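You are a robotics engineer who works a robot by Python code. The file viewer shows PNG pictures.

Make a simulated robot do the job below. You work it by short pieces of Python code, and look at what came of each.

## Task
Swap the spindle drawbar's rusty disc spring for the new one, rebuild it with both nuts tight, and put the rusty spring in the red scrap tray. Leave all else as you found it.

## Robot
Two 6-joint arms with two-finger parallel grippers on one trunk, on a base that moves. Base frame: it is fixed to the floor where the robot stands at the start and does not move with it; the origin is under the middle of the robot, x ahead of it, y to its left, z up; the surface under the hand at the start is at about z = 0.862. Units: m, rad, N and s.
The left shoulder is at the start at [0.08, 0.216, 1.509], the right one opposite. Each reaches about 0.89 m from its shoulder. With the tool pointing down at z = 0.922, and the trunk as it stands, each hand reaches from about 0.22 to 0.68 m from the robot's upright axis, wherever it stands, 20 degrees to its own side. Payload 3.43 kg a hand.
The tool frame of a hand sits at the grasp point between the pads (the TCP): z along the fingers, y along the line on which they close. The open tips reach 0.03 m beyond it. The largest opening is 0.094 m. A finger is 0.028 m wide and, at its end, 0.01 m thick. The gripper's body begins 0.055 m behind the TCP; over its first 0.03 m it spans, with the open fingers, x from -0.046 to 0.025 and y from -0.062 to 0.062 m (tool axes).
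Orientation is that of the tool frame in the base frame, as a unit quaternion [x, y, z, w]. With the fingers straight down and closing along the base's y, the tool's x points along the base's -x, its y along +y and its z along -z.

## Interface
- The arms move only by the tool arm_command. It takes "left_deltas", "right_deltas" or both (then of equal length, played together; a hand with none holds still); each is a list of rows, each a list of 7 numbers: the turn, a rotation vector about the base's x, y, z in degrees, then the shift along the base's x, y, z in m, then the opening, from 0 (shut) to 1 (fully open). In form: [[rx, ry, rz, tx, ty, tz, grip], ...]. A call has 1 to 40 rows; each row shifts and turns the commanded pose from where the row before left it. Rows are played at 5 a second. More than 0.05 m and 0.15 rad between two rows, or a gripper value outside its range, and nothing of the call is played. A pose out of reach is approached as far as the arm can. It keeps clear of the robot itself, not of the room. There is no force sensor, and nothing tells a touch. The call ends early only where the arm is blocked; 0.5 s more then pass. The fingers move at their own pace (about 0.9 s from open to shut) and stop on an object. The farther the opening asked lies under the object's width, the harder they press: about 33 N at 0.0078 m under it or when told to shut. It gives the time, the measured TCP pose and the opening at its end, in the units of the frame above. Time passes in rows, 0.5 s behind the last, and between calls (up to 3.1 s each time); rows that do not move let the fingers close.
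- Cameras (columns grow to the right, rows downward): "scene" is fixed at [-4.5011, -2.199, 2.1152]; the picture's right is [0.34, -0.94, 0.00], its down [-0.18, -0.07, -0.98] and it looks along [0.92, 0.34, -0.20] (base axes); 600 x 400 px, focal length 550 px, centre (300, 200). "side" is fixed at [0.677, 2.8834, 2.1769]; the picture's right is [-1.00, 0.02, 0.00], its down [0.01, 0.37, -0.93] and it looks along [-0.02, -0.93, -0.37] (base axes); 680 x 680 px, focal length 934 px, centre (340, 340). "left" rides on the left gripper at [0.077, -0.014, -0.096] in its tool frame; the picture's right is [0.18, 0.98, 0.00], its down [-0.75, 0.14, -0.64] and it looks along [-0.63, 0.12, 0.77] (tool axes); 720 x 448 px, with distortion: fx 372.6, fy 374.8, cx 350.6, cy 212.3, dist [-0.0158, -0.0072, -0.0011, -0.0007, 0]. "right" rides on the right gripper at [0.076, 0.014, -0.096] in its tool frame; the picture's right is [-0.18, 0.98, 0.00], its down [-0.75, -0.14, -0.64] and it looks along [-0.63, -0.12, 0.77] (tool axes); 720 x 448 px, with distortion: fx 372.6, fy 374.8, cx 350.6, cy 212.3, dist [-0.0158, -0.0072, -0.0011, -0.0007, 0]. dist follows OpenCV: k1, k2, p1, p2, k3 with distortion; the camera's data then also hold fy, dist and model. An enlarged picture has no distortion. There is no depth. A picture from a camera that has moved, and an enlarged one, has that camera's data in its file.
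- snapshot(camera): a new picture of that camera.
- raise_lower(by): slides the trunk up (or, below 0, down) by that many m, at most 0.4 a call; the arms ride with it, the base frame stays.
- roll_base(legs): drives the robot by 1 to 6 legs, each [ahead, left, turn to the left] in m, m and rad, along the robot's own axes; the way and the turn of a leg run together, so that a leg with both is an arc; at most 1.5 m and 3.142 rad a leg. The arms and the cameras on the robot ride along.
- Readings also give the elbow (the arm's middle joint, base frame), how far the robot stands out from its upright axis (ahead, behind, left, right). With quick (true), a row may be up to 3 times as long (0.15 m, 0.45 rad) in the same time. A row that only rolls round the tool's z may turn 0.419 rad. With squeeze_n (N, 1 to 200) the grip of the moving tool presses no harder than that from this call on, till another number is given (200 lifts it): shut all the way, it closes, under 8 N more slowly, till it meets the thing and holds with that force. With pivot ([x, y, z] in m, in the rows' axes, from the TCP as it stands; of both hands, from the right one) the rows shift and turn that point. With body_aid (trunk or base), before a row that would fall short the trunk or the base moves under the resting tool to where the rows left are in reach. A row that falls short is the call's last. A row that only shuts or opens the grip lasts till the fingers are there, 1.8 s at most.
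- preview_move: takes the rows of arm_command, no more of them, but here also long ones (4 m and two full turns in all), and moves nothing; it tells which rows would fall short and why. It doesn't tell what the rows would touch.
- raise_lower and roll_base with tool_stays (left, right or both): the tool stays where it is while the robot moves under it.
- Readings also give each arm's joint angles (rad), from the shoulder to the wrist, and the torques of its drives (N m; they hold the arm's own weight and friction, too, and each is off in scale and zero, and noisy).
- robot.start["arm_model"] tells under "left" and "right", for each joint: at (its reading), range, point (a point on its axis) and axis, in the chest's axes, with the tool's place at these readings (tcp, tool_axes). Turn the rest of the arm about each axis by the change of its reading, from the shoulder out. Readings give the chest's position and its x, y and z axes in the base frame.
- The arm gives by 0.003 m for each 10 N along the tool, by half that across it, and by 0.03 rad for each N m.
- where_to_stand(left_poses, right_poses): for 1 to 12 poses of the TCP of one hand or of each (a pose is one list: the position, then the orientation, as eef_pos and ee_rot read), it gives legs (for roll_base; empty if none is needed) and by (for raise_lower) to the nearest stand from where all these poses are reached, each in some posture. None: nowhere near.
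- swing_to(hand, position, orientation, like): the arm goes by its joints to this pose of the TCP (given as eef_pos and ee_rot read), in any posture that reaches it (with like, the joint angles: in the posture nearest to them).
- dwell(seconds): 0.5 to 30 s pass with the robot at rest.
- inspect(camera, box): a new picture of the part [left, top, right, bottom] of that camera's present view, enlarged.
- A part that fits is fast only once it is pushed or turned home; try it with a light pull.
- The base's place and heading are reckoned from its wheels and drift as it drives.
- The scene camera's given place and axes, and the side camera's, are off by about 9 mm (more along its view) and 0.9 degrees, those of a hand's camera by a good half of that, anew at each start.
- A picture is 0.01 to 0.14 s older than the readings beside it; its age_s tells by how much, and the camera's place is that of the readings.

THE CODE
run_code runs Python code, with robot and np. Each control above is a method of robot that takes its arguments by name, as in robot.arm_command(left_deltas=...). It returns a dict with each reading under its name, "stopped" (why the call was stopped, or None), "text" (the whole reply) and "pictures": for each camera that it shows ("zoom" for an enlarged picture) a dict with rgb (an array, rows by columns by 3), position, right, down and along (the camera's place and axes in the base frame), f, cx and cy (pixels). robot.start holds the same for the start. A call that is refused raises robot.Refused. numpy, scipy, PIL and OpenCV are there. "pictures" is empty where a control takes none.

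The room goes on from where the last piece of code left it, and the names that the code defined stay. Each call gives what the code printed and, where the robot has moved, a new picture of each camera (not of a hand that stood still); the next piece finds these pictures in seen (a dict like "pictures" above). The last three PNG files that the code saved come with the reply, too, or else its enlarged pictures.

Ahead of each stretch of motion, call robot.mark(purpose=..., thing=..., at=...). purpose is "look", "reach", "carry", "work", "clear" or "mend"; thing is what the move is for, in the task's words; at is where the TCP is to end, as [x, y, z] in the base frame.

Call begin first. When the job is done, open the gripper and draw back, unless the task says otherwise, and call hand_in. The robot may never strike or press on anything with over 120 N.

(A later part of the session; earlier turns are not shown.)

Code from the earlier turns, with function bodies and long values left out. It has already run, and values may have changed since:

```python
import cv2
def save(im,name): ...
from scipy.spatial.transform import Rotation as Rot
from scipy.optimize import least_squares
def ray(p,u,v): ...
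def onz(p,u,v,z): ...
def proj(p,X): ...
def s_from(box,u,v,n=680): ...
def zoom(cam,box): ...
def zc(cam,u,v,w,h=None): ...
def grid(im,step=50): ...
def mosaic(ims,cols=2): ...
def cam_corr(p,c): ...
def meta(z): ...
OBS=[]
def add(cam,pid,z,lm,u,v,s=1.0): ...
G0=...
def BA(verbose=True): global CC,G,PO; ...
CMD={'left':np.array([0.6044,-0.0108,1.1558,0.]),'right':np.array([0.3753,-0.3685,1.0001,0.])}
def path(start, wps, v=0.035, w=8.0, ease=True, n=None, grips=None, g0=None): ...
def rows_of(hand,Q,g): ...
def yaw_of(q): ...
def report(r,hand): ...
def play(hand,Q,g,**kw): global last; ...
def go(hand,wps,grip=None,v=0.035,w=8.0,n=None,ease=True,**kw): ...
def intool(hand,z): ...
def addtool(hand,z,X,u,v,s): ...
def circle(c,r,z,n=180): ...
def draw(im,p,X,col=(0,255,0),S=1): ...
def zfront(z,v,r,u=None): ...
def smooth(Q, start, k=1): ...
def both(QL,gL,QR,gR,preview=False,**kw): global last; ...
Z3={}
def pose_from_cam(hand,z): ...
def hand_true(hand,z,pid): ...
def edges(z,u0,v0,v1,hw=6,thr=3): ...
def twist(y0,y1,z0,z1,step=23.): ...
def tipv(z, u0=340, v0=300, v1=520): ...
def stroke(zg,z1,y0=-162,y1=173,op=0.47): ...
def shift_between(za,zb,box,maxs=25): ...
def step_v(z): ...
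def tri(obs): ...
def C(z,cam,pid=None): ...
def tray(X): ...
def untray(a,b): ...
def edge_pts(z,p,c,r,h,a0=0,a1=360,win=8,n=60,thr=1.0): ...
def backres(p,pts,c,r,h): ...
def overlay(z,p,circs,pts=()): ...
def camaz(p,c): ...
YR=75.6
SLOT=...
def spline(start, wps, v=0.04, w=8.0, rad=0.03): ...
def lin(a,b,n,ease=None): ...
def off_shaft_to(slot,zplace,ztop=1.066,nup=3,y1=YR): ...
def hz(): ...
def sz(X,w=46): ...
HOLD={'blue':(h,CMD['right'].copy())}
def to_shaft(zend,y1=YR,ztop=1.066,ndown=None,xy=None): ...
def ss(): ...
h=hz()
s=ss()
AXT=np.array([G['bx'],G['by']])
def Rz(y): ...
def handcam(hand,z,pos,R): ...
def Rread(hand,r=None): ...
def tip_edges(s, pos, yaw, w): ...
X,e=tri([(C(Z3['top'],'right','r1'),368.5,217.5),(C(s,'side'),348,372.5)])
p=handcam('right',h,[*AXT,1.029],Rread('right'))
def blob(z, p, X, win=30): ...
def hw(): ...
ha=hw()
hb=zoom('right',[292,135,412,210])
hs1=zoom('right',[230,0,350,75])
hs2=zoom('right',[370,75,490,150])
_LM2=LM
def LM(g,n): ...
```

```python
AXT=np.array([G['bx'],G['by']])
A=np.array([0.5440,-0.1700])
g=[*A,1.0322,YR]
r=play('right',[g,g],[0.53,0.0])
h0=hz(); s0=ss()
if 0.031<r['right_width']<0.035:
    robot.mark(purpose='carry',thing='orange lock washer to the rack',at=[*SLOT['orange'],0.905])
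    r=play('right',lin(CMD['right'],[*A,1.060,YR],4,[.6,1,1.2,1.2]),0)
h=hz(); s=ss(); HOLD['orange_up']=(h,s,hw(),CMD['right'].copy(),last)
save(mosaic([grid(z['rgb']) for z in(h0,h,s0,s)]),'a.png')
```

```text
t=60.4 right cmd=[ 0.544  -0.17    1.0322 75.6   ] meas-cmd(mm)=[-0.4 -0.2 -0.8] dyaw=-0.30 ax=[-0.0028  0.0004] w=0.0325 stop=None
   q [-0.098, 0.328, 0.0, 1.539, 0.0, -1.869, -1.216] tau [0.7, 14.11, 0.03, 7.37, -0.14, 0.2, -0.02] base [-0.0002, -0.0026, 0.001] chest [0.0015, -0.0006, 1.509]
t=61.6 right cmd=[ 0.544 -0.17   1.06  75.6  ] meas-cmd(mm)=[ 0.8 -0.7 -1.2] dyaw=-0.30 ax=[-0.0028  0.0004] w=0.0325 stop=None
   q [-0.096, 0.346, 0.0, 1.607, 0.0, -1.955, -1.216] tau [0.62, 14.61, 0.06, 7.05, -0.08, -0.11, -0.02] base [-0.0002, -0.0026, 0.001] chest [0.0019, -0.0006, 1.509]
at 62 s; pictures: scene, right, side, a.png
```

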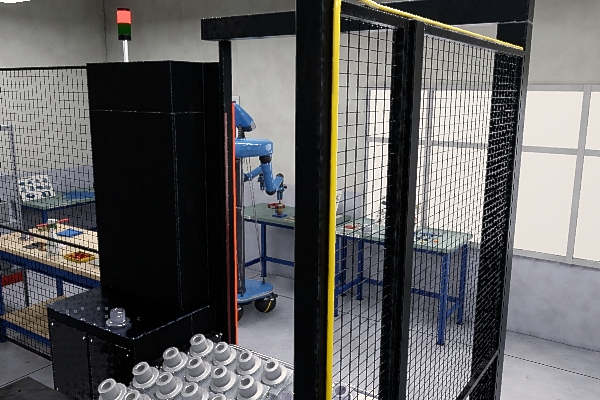

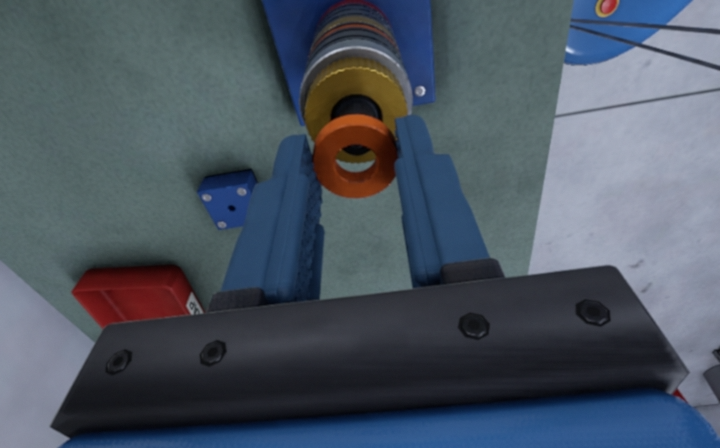

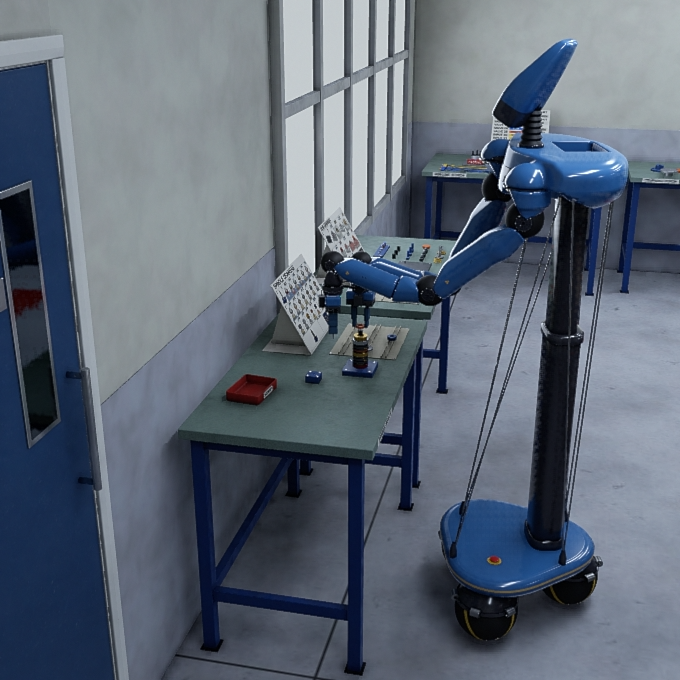

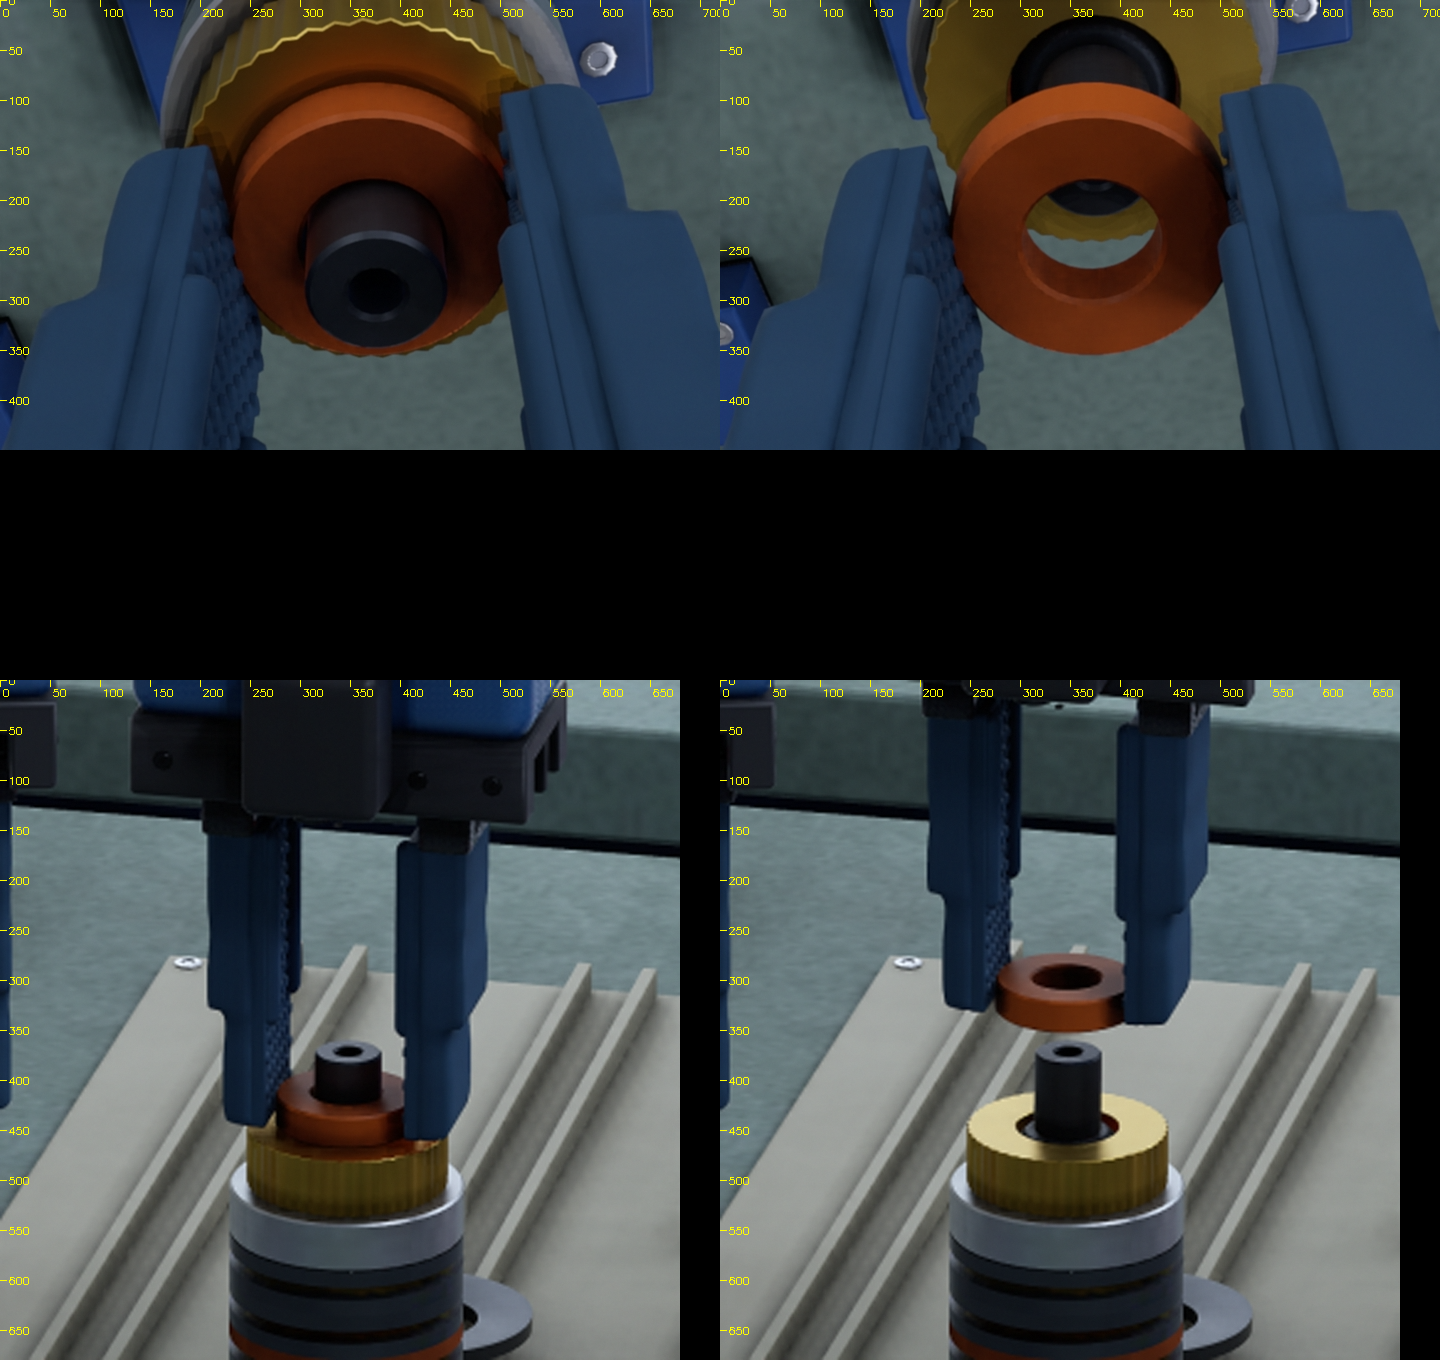

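```python
def over_to(slot,zplace,y1=YR):
    c=CMD['right'].copy(); d=(slot-c[:2])/np.linalg.norm(slot-c[:2])
    Q2=spline(c,[[*(c[:2]+0.075*d),c[2]-0.001,c[3]+(y1-c[3])*.25],[*slot,zplace+0.07,y1],[*slot,zplace+0.008,y1]],rad=[.03,.04])
    return np.vstack([Q2,lin(Q2[-1],[*slot,zplace,y1],2,[2,1])])
Q=over_to(SLOT['orange'],0.9062)
print(len(Q),robot.preview_move(right_deltas=rows_of('right',Q,0))['text'])
r=play('right',Q,0)
h=hz(); s=sz([*SLOT['orange'],0.89]); save(mosaic([grid(h['rgb']),grid(s['rgb'])]),'a.png'); HOLD['orange']=(h,CMD['right'].copy())
try: print(robot.preview_move(right_deltas=[[0,0,-18,0,0,0.03,0.62],[0,0,-18,0.02,0.02,0.02,0.62]])['text'])
except Exception as e: print(e)
```

```text
12 every row is in reach
t=64.3 right cmd=[ 0.4275 -0.3833  0.9062 75.6   ] meas-cmd(mm)=[0.7 1.  0.2] dyaw=-0.30 ax=[-0.0028  0.0004] w=0.0325 stop=None
   q [0.447, 0.087, 0.0, 1.473, 0.0, -1.56, -1.761] tau [0.97, 9.92, -0.04, 7.34, -0.08, -0.01, -0.08] base [-0.0002, -0.0026, 0.001] chest [0.0016, -0.0007, 1.509]
every row is in reach
at 64 s; pictures: scene, right, side, a.png
```

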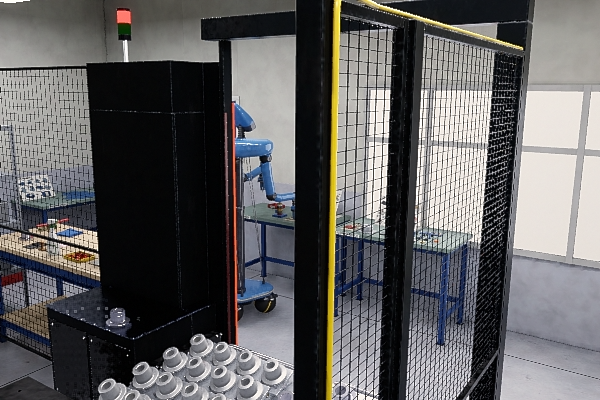

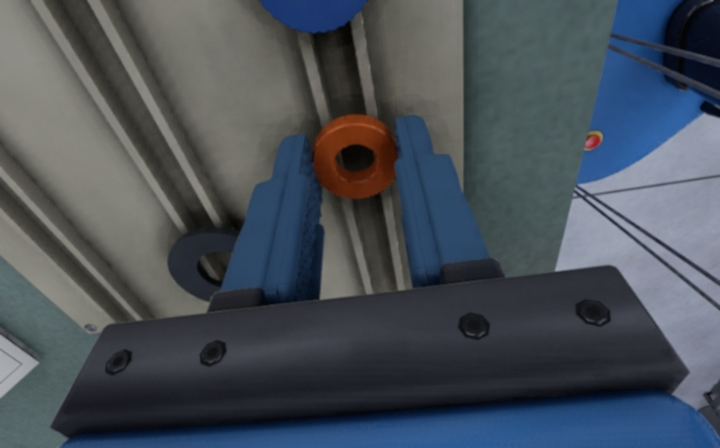

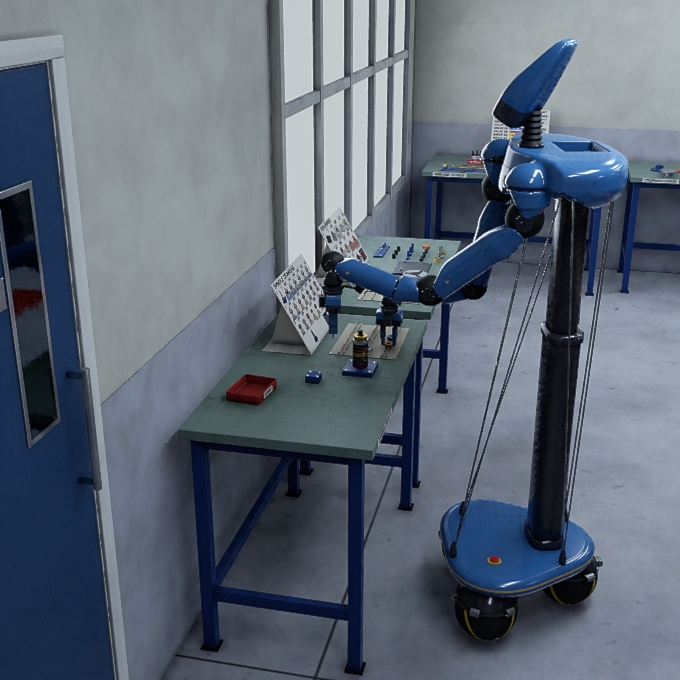

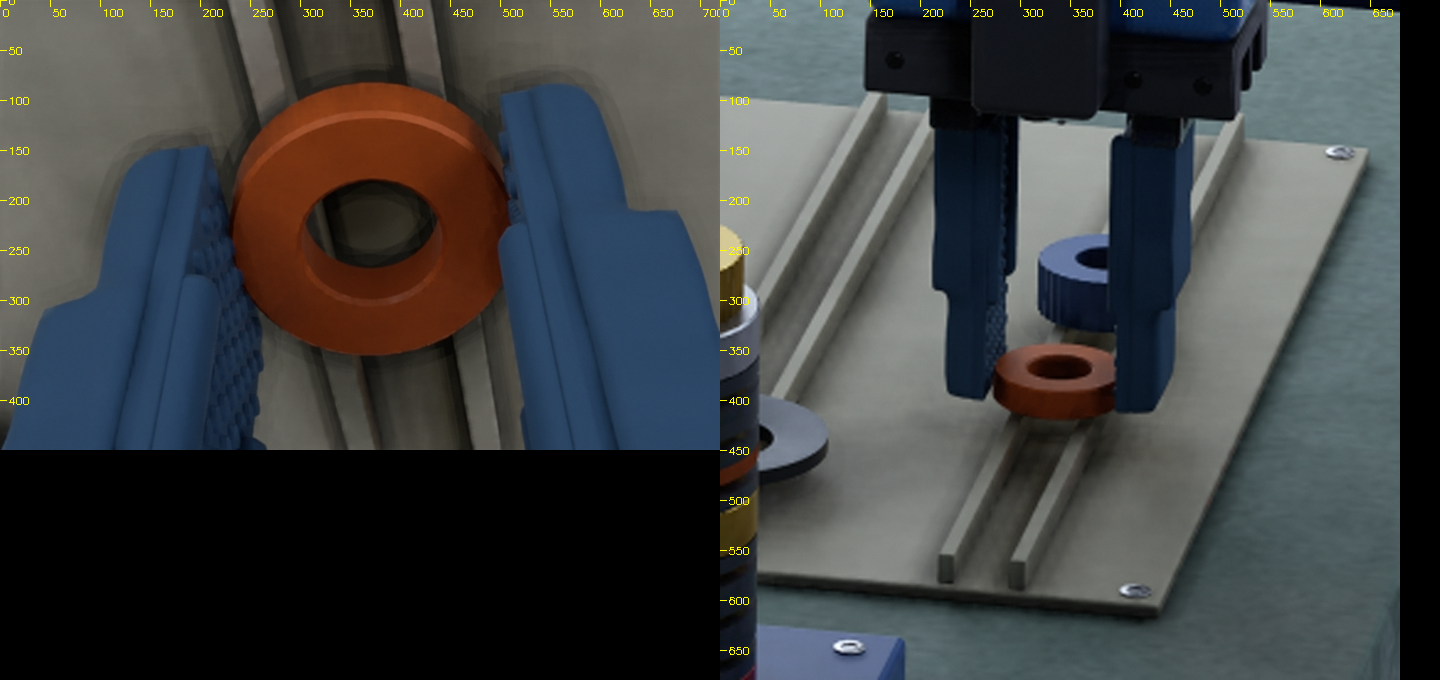

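```python
def to_shaft2(zend,y1,ztop=1.066,w=14.,xy=None):
    xy=A if xy is None else xy
    c=CMD['right'].copy(); d=(c[:2]-xy)/np.linalg.norm(c[:2]-xy); dy=y1-c[3]
    Q2=spline(c,[[*c[:2],c[2]+0.025,c[3]],[*c[:2],c[2]+0.08,c[3]+dy*.2],[*(xy+0.085*d),ztop-0.006,c[3]+dy*.65],[*xy,ztop,y1]],rad=[.01,.04,.03],w=w)
    if zend>=ztop: return Q2
    n=max(2,int(np.ceil((ztop-zend)/0.012)))
    return np.vstack([Q2,lin(Q2[-1],[*xy,zend,y1],n,[1]*(n-1)+[.5])])
A=np.array([0.5436,-0.1703])
robot.mark(purpose='reach',thing='gold nut',at=[*A,1.017])
for w_ in(14.,8.4):
    Q=np.vstack([CMD['right'],to_shaft2(1.0178,-162,w=w_)]); g=np.r_[0.5,np.linspace(0.5,0.66,6),[0.66]*(len(Q)-7)]
    print(len(Q),robot.preview_move(right_deltas=rows_of('right',Q,g))['text'])
    try: r=play('right',Q,g); break
    except robot.Refused as e: print('refused',e)
h=hz(); s=ss(); save(mosaic([grid(h['rgb']),grid(s['rgb']),grid(hw()['rgb'])]),'a.png')
```

```text
25 every row is in reach
refused row 3 steps farther than a row can; nothing moved
37 every row is in reach
t=72.5 right cmd=[   0.5436   -0.1703    1.0178 -162.    ] meas-cmd(mm)=[ 1.1  2.6 -1. ] dyaw=-0.05 ax=[-0.004  -0.0006] w=0.0616 stop=None
   q [-0.099, 0.323, 0.0, 1.504, 0.0, -1.833, 2.927] tau [0.61, 13.57, -0.02, 7.8, -0.07, 0.0, -0.04] base [-0.0002, -0.0026, 0.001] chest [0.0019, -0.0007, 1.509]
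at 73 s; pictures: scene, right, side, a.png
```

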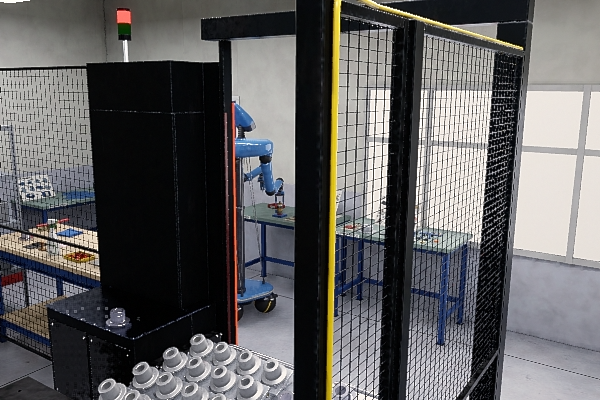

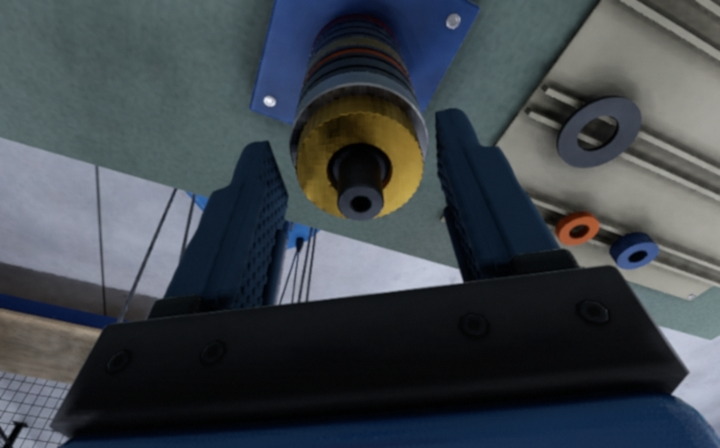

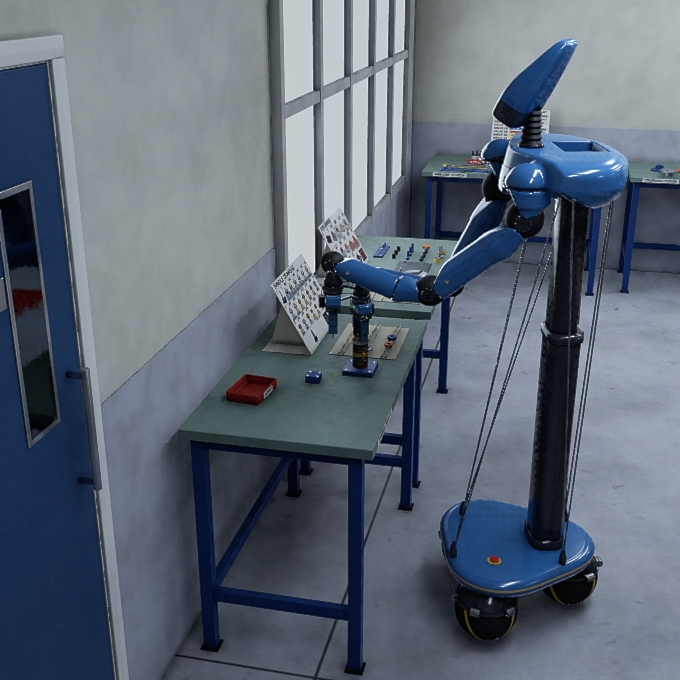

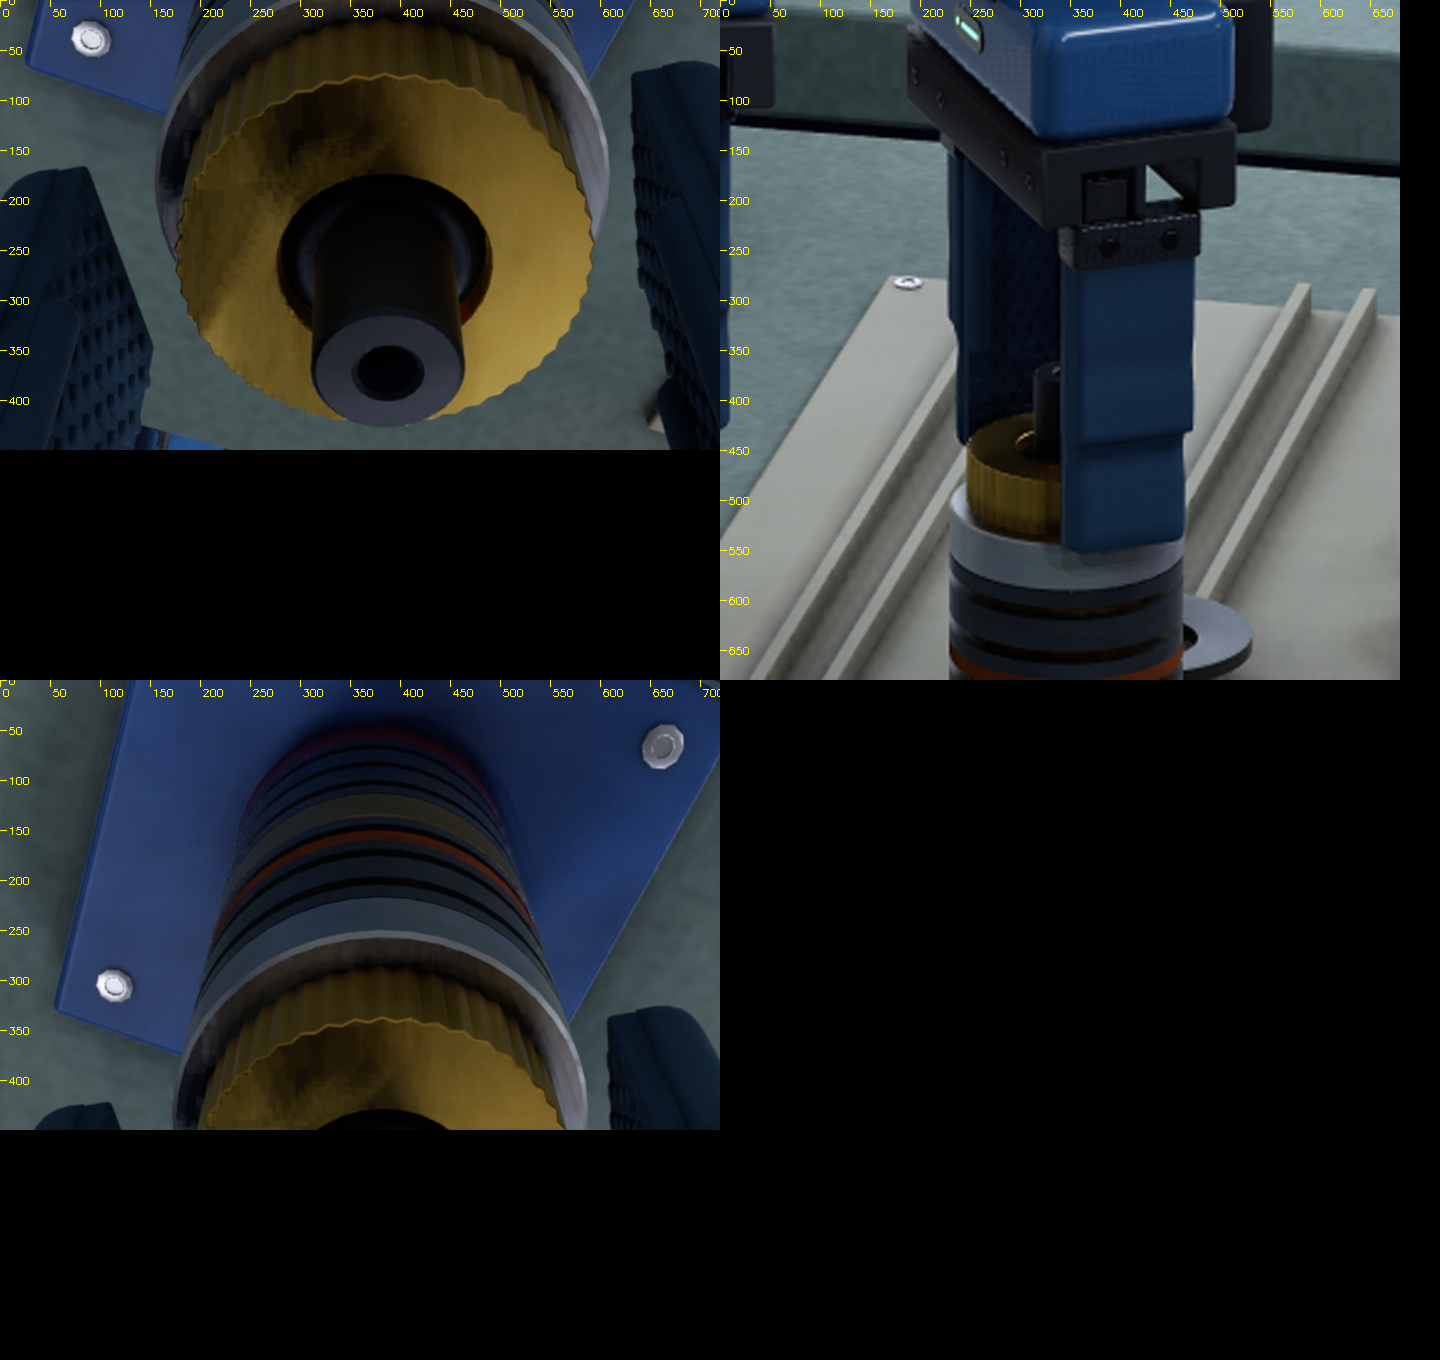

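```python
def zat(hand,pfull,X,w=120):
    u,v=proj(pfull,X)[0]; hh=w*448/720
    u=np.clip(u,w/2,720-w/2); v=np.clip(v,hh/2,448-hh/2)
    return zoom(hand,[u-w/2,v-hh/2,u+w/2,v+hh/2])
FULLK=dict(f=372.6,fy=374.8,cx=350.6,cy=212.3,dist=np.array([-0.0158,-0.0072,-0.0011,-0.0007,0.]))
def pnp(hand,pts,edg=(),pos0=None,R0=None,verbose=True):
    # pts: (zoom, X, u, v, sigma); edg: (zoom, c, r, z, pixel points)
    pos0=np.array(last[hand+'_eef_pos']) if pos0 is None else pos0; R0=Rread(hand) if R0 is None else R0
    def res(x):
        R=Rot.from_rotvec(x[3:]).as_matrix()@R0; r=[]
        for z,X,u,v,s in pts: r+=list((proj(handcam(hand,z,x[:3],R),X)[0]-[u,v])/s)
        for z,c,rr,hh,P in edg: r+=list(backres(handcam(hand,z,x[:3],R),P,c,rr,hh)/0.0001/np.sqrt(len(P)/4))
        return np.r_[r,x[3:]/0.002,(x[:3]-pos0)/0.003]
    s=least_squares(res,np.r_[pos0,0,0,0],x_scale=1e-3); sd=np.sqrt(np.diag(np.linalg.inv(s.jac.T@s.jac)))
    R=Rot.from_rotvec(s.x[3:]).as_matrix()@R0
    if verbose: print('pose',s.x[:3],'off axis mm',((s.x[:2]-AXT)*1e3).round(2),'true-cmd',((s.x[:3]-CMD[hand][:3])*1e3).round(2),'sd',(sd[:3]*1e3).round(2),'tilt',(-R[:2,2]).round(4),'cost',round(s.cost,2))
    return s.x[:3],R
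def screws(hand):
    pos=np.array(last[hand+'_eef_pos']); R=Rread(hand); pf=handcam(hand,dict(FULLK),pos,R); out=[]
    for n in('b+-','b--','b-+','b++'):
        X=LM(G,n); u,v=proj(pf,X)[0]
        if not(8<u<712 and 8<v<440): continue
        z=zat(hand,pf,X); p=handcam(hand,z,pos,R); b=blob(z,p,X,win=62)
        if b is None: continue
        ex=cv2.contourArea(proj(p,circle(X,0.00365,X[2],40)).astype(np.float32))
        if 0.85<b[2]/ex<1.2 and np.hypot(*(proj(p,X)[0]-b[:2]))<30: out.append((z,X,b[0],b[1],1.5))
        print(n,round(b[2]/ex,2),end='; ')
    return out
pts=screws('right')+[(h,LM(G,'shaft'),391,373.5,1.5)]
P,Rr=pnp('right',pts)
```

```text
b+- 1.17; b-- 5.46; b-+ 1.17; pose [ 0.5434 -0.1698  1.0165] off axis mm [-0.3   1.33] true-cmd [-0.24  0.48 -1.26] sd [0.27 0.15 0.35] tilt [-0.0051 -0.0002] cost 0.82
at 73 s; pictures: 133_zoom.png, 134_zoom.png, 135_zoom.png
```

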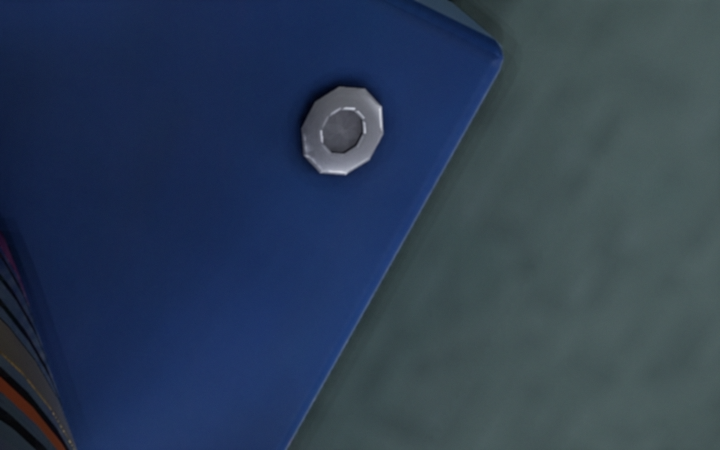

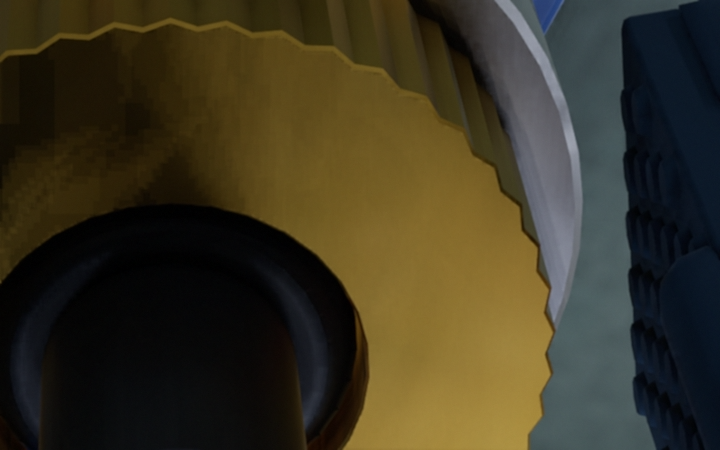

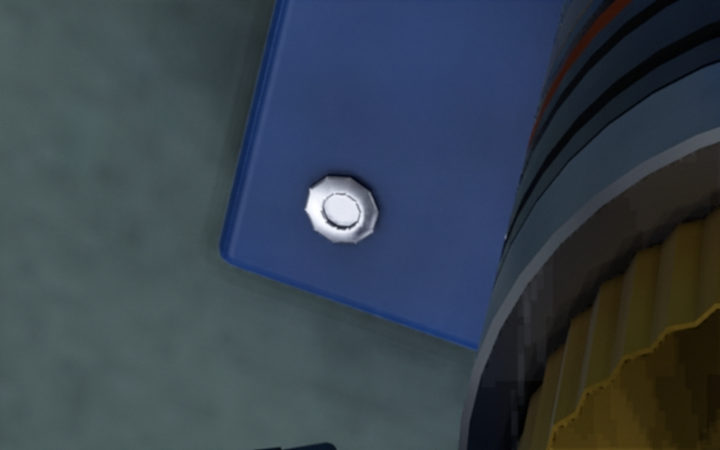

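```python
A=np.array([0.5437,-0.1712]); s_g0=s
robot.mark(purpose='work',thing='gold nut: unscrew',at=[*A,1.025])
g=[*A,1.0176,-162]
T=[[*A,1.0176,y] for y in(-157,-148)]+twist(-148,173,1.0176,1.0204)
r=play('right',[g,g]+T,[0.60,0]+[0]*len(T))
h=hz(); s=ss(); print(edges(s_g0,262,380,540,hw=4),'\n',edges(s,262,380,540,hw=4))
save(mosaic([grid(h['rgb']),grid(s['rgb'])]),'a.png')
```

```text
t=77.2 right cmd=[  0.5437  -0.1712   1.0204 173.    ] meas-cmd(mm)=[ 0.6  1.1 -2.7] dyaw=0.00 ax=[-0.004   0.0002] w=0.0469 stop=None
   q [-0.096, 0.323, 0.0, 1.51, 0.003, -1.836, -2.925] tau [1.38, 16.34, 0.04, 8.88, -0.36, -0.11, 0.02] base [-0.0002, -0.0026, 0.001] chest [0.0005, 0.001, 1.5101]
[(402.3, 3), (427.6, 9), (464.1, 11), (468.1, 5), (502.9, 3), (516.8, 4), (529.3, 31), (534.5, 11)] 
 [(387.9, 3), (414.1, 7), (421.0, 18), (458.1, 48), (500.7, 3), (502.6, 3), (514.1, 7), (519.8, 3), (524.0, 4), (529.4, 20), (534.4, 9)]
at 77 s; pictures: scene, right, side, a.png
```

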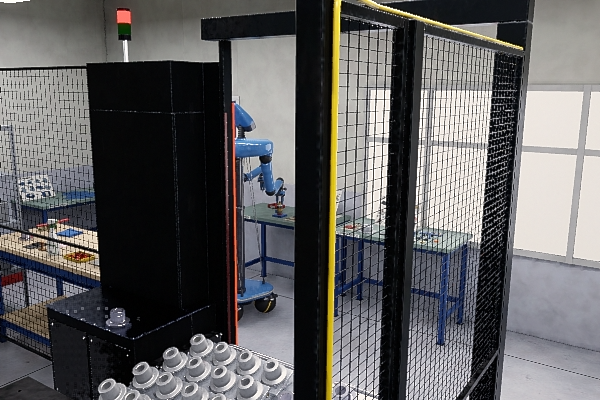

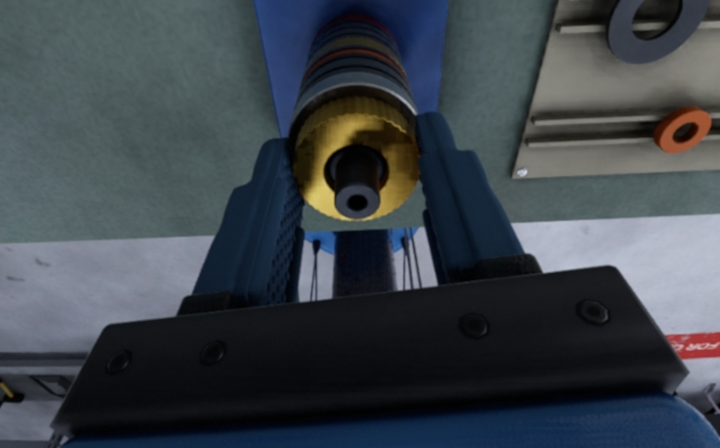

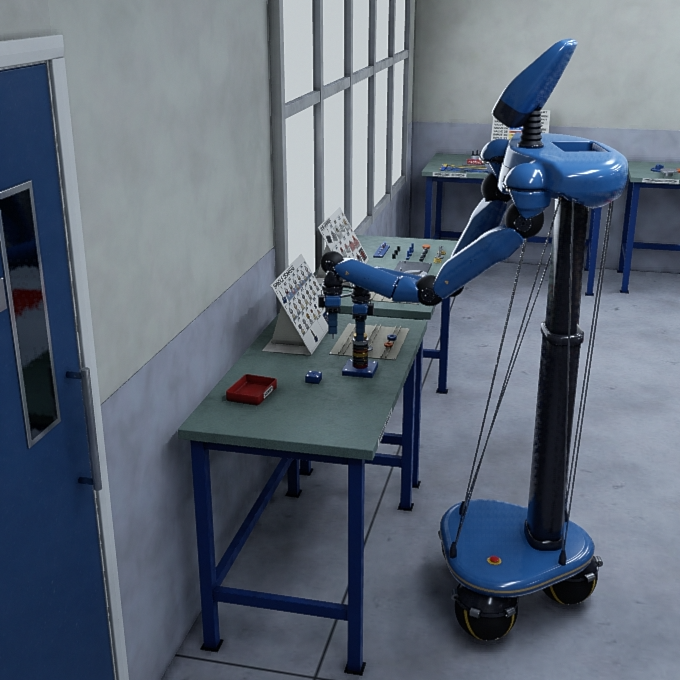

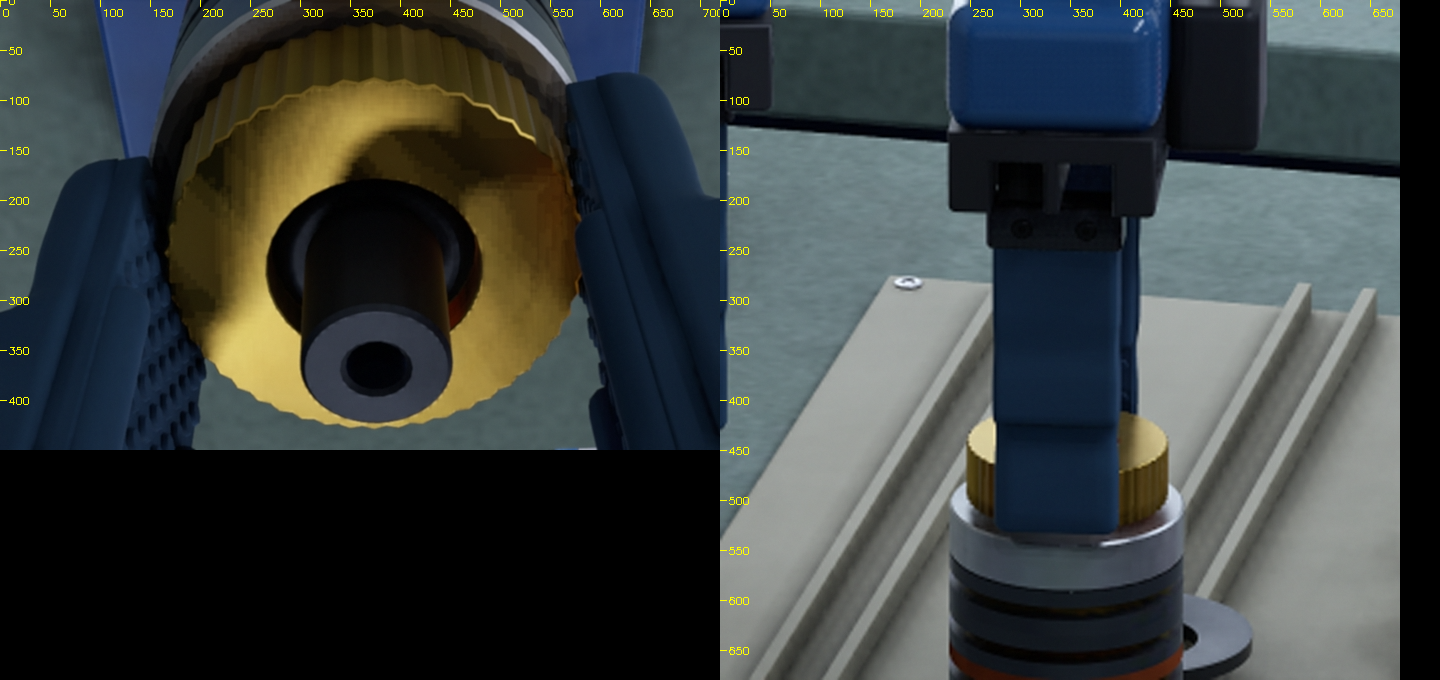

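```python
def gold_top(s):
    e=edges(s,425,360,500,hw=4,thr=4); return e
print(gold_top(s_g0),gold_top(s))
zg=1.0190; prev=s; nstroke=1; HG=[(s,h)]; rise=0
for k in range(5):
    r=stroke(zg,zg+0.0038,op=0.60); nstroke+=1
    s=ss(); h=hz(); HG.append((s,h))
    o=int(rise*3.92)
    d=shift_between(prev,s,(418,408-o,450,490-o)); print(nstroke,'nut rise',d,gold_top(s))
    prev=s; zg+=0.0014; rise+=d[0]
    if d[0]>2.2 or d[0]<0.7 or r['stopped']: break
save(mosaic([grid(h['rgb']),grid(s['rgb'])]),'a.png')
```

```text
[(435.4, 5)] [(418.4, 9), (464.8, 45)]
t=85.7 right cmd=[  0.5437  -0.1712   1.0228 173.    ] meas-cmd(mm)=[ 0.9  1.5 -3.5] dyaw=0.00 ax=[-0.0041 -0.0018] w=0.0469 stop=None
   q [-0.098, 0.321, 0.0, 1.517, 0.0, -1.841, -2.923] tau [1.53, 17.96, 0.06, 11.16, -0.47, -0.07, -0.08] base [-0.0001, -0.0026, 0.001] chest [0.0016, 0.0, 1.5081]
2 nut rise (np.float64(1.3756533590506534), np.float32(0.98906326)) [(413.4, 10), (459.1, 42)]
t=93.9 right cmd=[  0.5437  -0.1712   1.0242 173.    ] meas-cmd(mm)=[ 0.5  1.6 -2.3] dyaw=0.12 ax=[-0.0077  0.0045] w=0.0468 stop=None
   q [-0.096, 0.326, 0.0, 1.517, 0.003, -1.85, -2.923] tau [1.26, 19.2, -0.04, 10.4, -0.58, 0.26, -0.06] base [-0.0002, -0.0026, 0.001] chest [0.0013, -0.0002, 1.5081]
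3 nut rise (np.float64(1.3569453693166071), np.float32(0.99261737)) [(408.1, 9), (453.3, 49)]
t=102.3 right cmd=[  0.5437  -0.1712   1.0256 173.    ] meas-cmd(mm)=[ 1.3  0.6 -3.5] dyaw=-0.22 ax=[0.0021 0.0019] w=0.047 stop=None
   q [-0.096, 0.323, 0.0, 1.529, 0.002, -1.85, -2.918] tau [1.33, 18.39, 0.03, 10.34, -0.32, -0.11, -0.07] base [-0.0002, -0.0026, 0.001] chest [0.0016, 0.0, 1.5081]
4 nut rise (np.float64(1.3456520605452207), np.float32(0.9897162)) [(401.7, 9), (448.0, 62)]
t=110.8 right cmd=[  0.5437  -0.1712   1.027  173.    ] meas-cmd(mm)=[ 1.2 -0.6 -0.5] dyaw=0.01 ax=[-0.0061 -0.0016] w=0.047 stop=None
   q [-0.096, 0.328, 0.0, 1.529, 0.0, -1.862, -2.922] tau [1.17, 14.61, 0.01, 7.7, -0.18, -0.12, 0.02] base [-0.0002, -0.0026, 0.001] chest [0.001, -0.0008, 1.5079]
5 nut rise (np.float64(4.04197526525478), np.float32(0.98993653)) [(386.0, 8), (432.7, 46), (485.3, 55)]
at 111 s; pictures: scene, right, side, a.png
```

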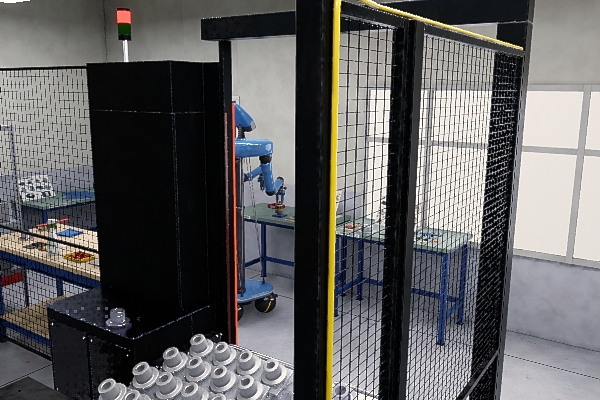

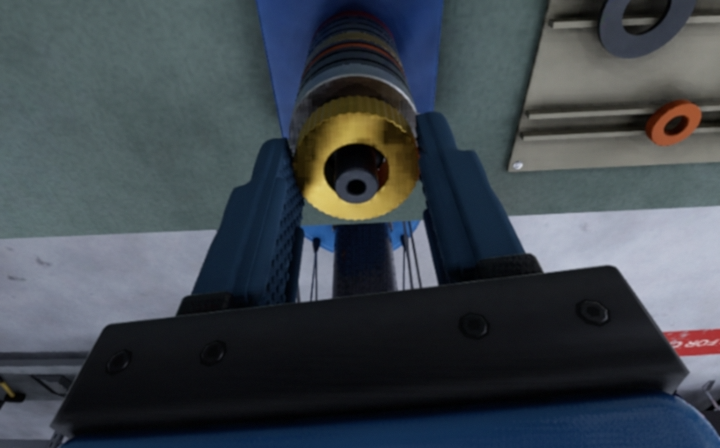

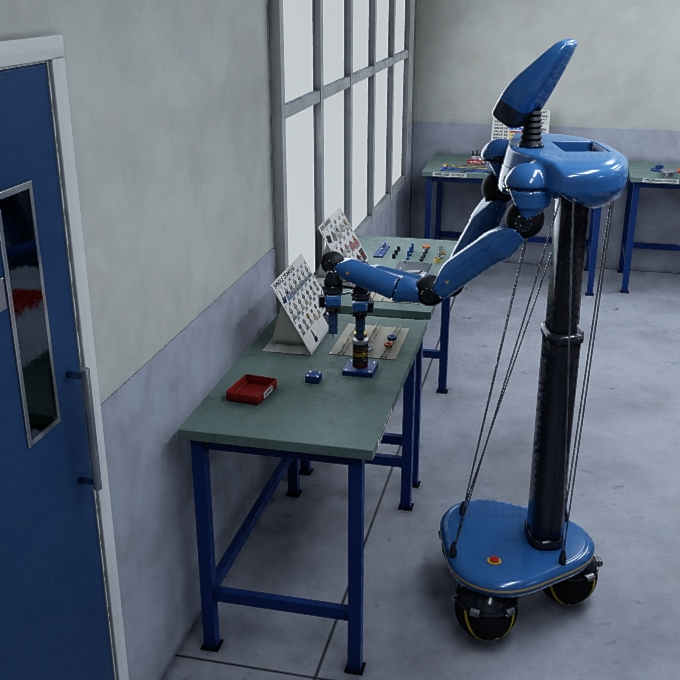

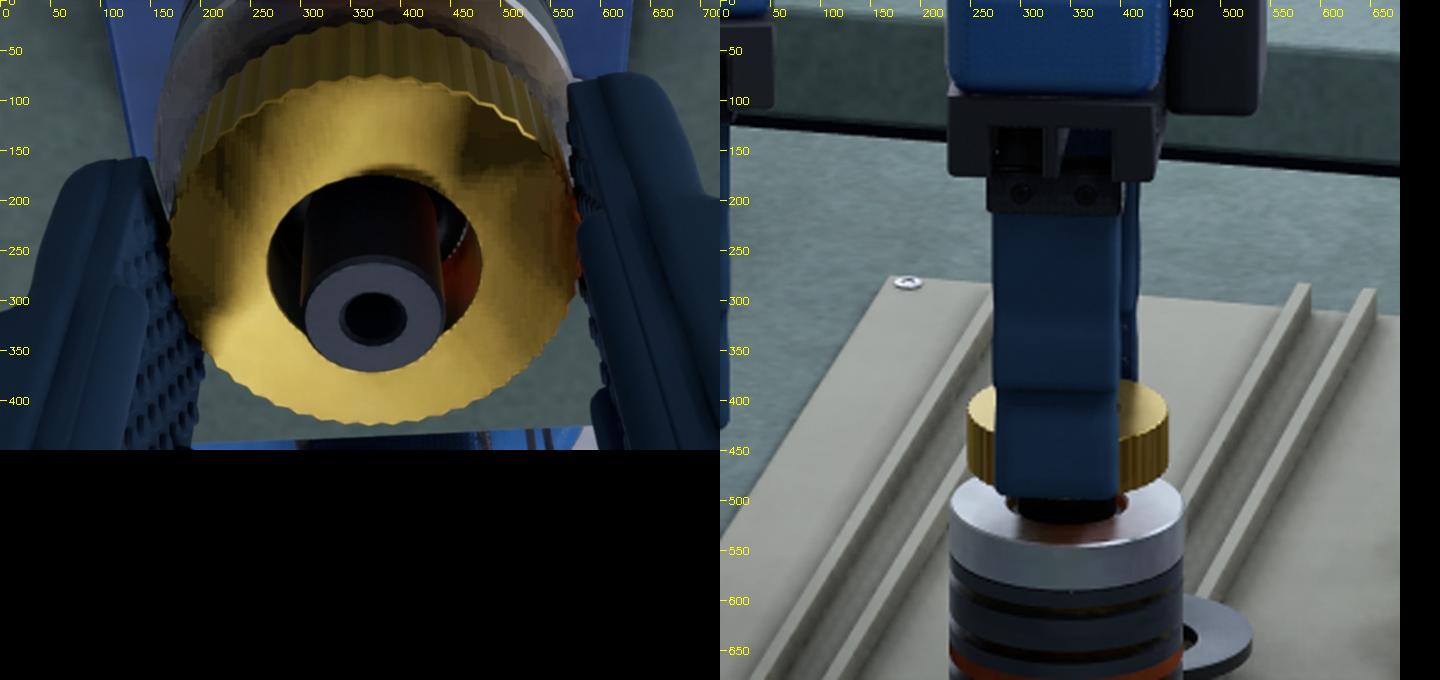

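```python
SLOT['gold']=untray(-.080,0.128)
Q=off_shaft_to(SLOT['gold'],0.9057,nup=4)
print(len(Q),robot.preview_move(right_deltas=rows_of('right',Q,0))['text'])
robot.mark(purpose='carry',thing='gold nut to the rack',at=[*SLOT['gold'],0.9057])
r=play('right',Q,0)
h=hz(); s=sz([*SLOT['gold'],0.89]); s2=ss(); save(mosaic([grid(s2['rgb']),grid(s['rgb']),grid(h['rgb'])]),'a.png'); HOLD['gold']=(h,CMD['right'].copy())
S_NOGOLD=s2
```

```text
21 every row is in reach
t=115.3 right cmd=[ 0.4457 -0.3126  0.9057 75.6   ] meas-cmd(mm)=[ 0.2 -0.2 -0.6] dyaw=0.11 ax=[ 0.0009 -0.0044] w=0.047 stop=None
   q [0.258, 0.063, 0.0, 1.503, -0.003, -1.564, -1.581] tau [1.23, 9.53, -0.01, 6.51, -0.19, 0.33, -0.09] base [-0.0002, -0.0026, 0.001] chest [0.0002, 0.0005, 1.5084]
at 115 s; pictures: scene, right, side, a.png
```

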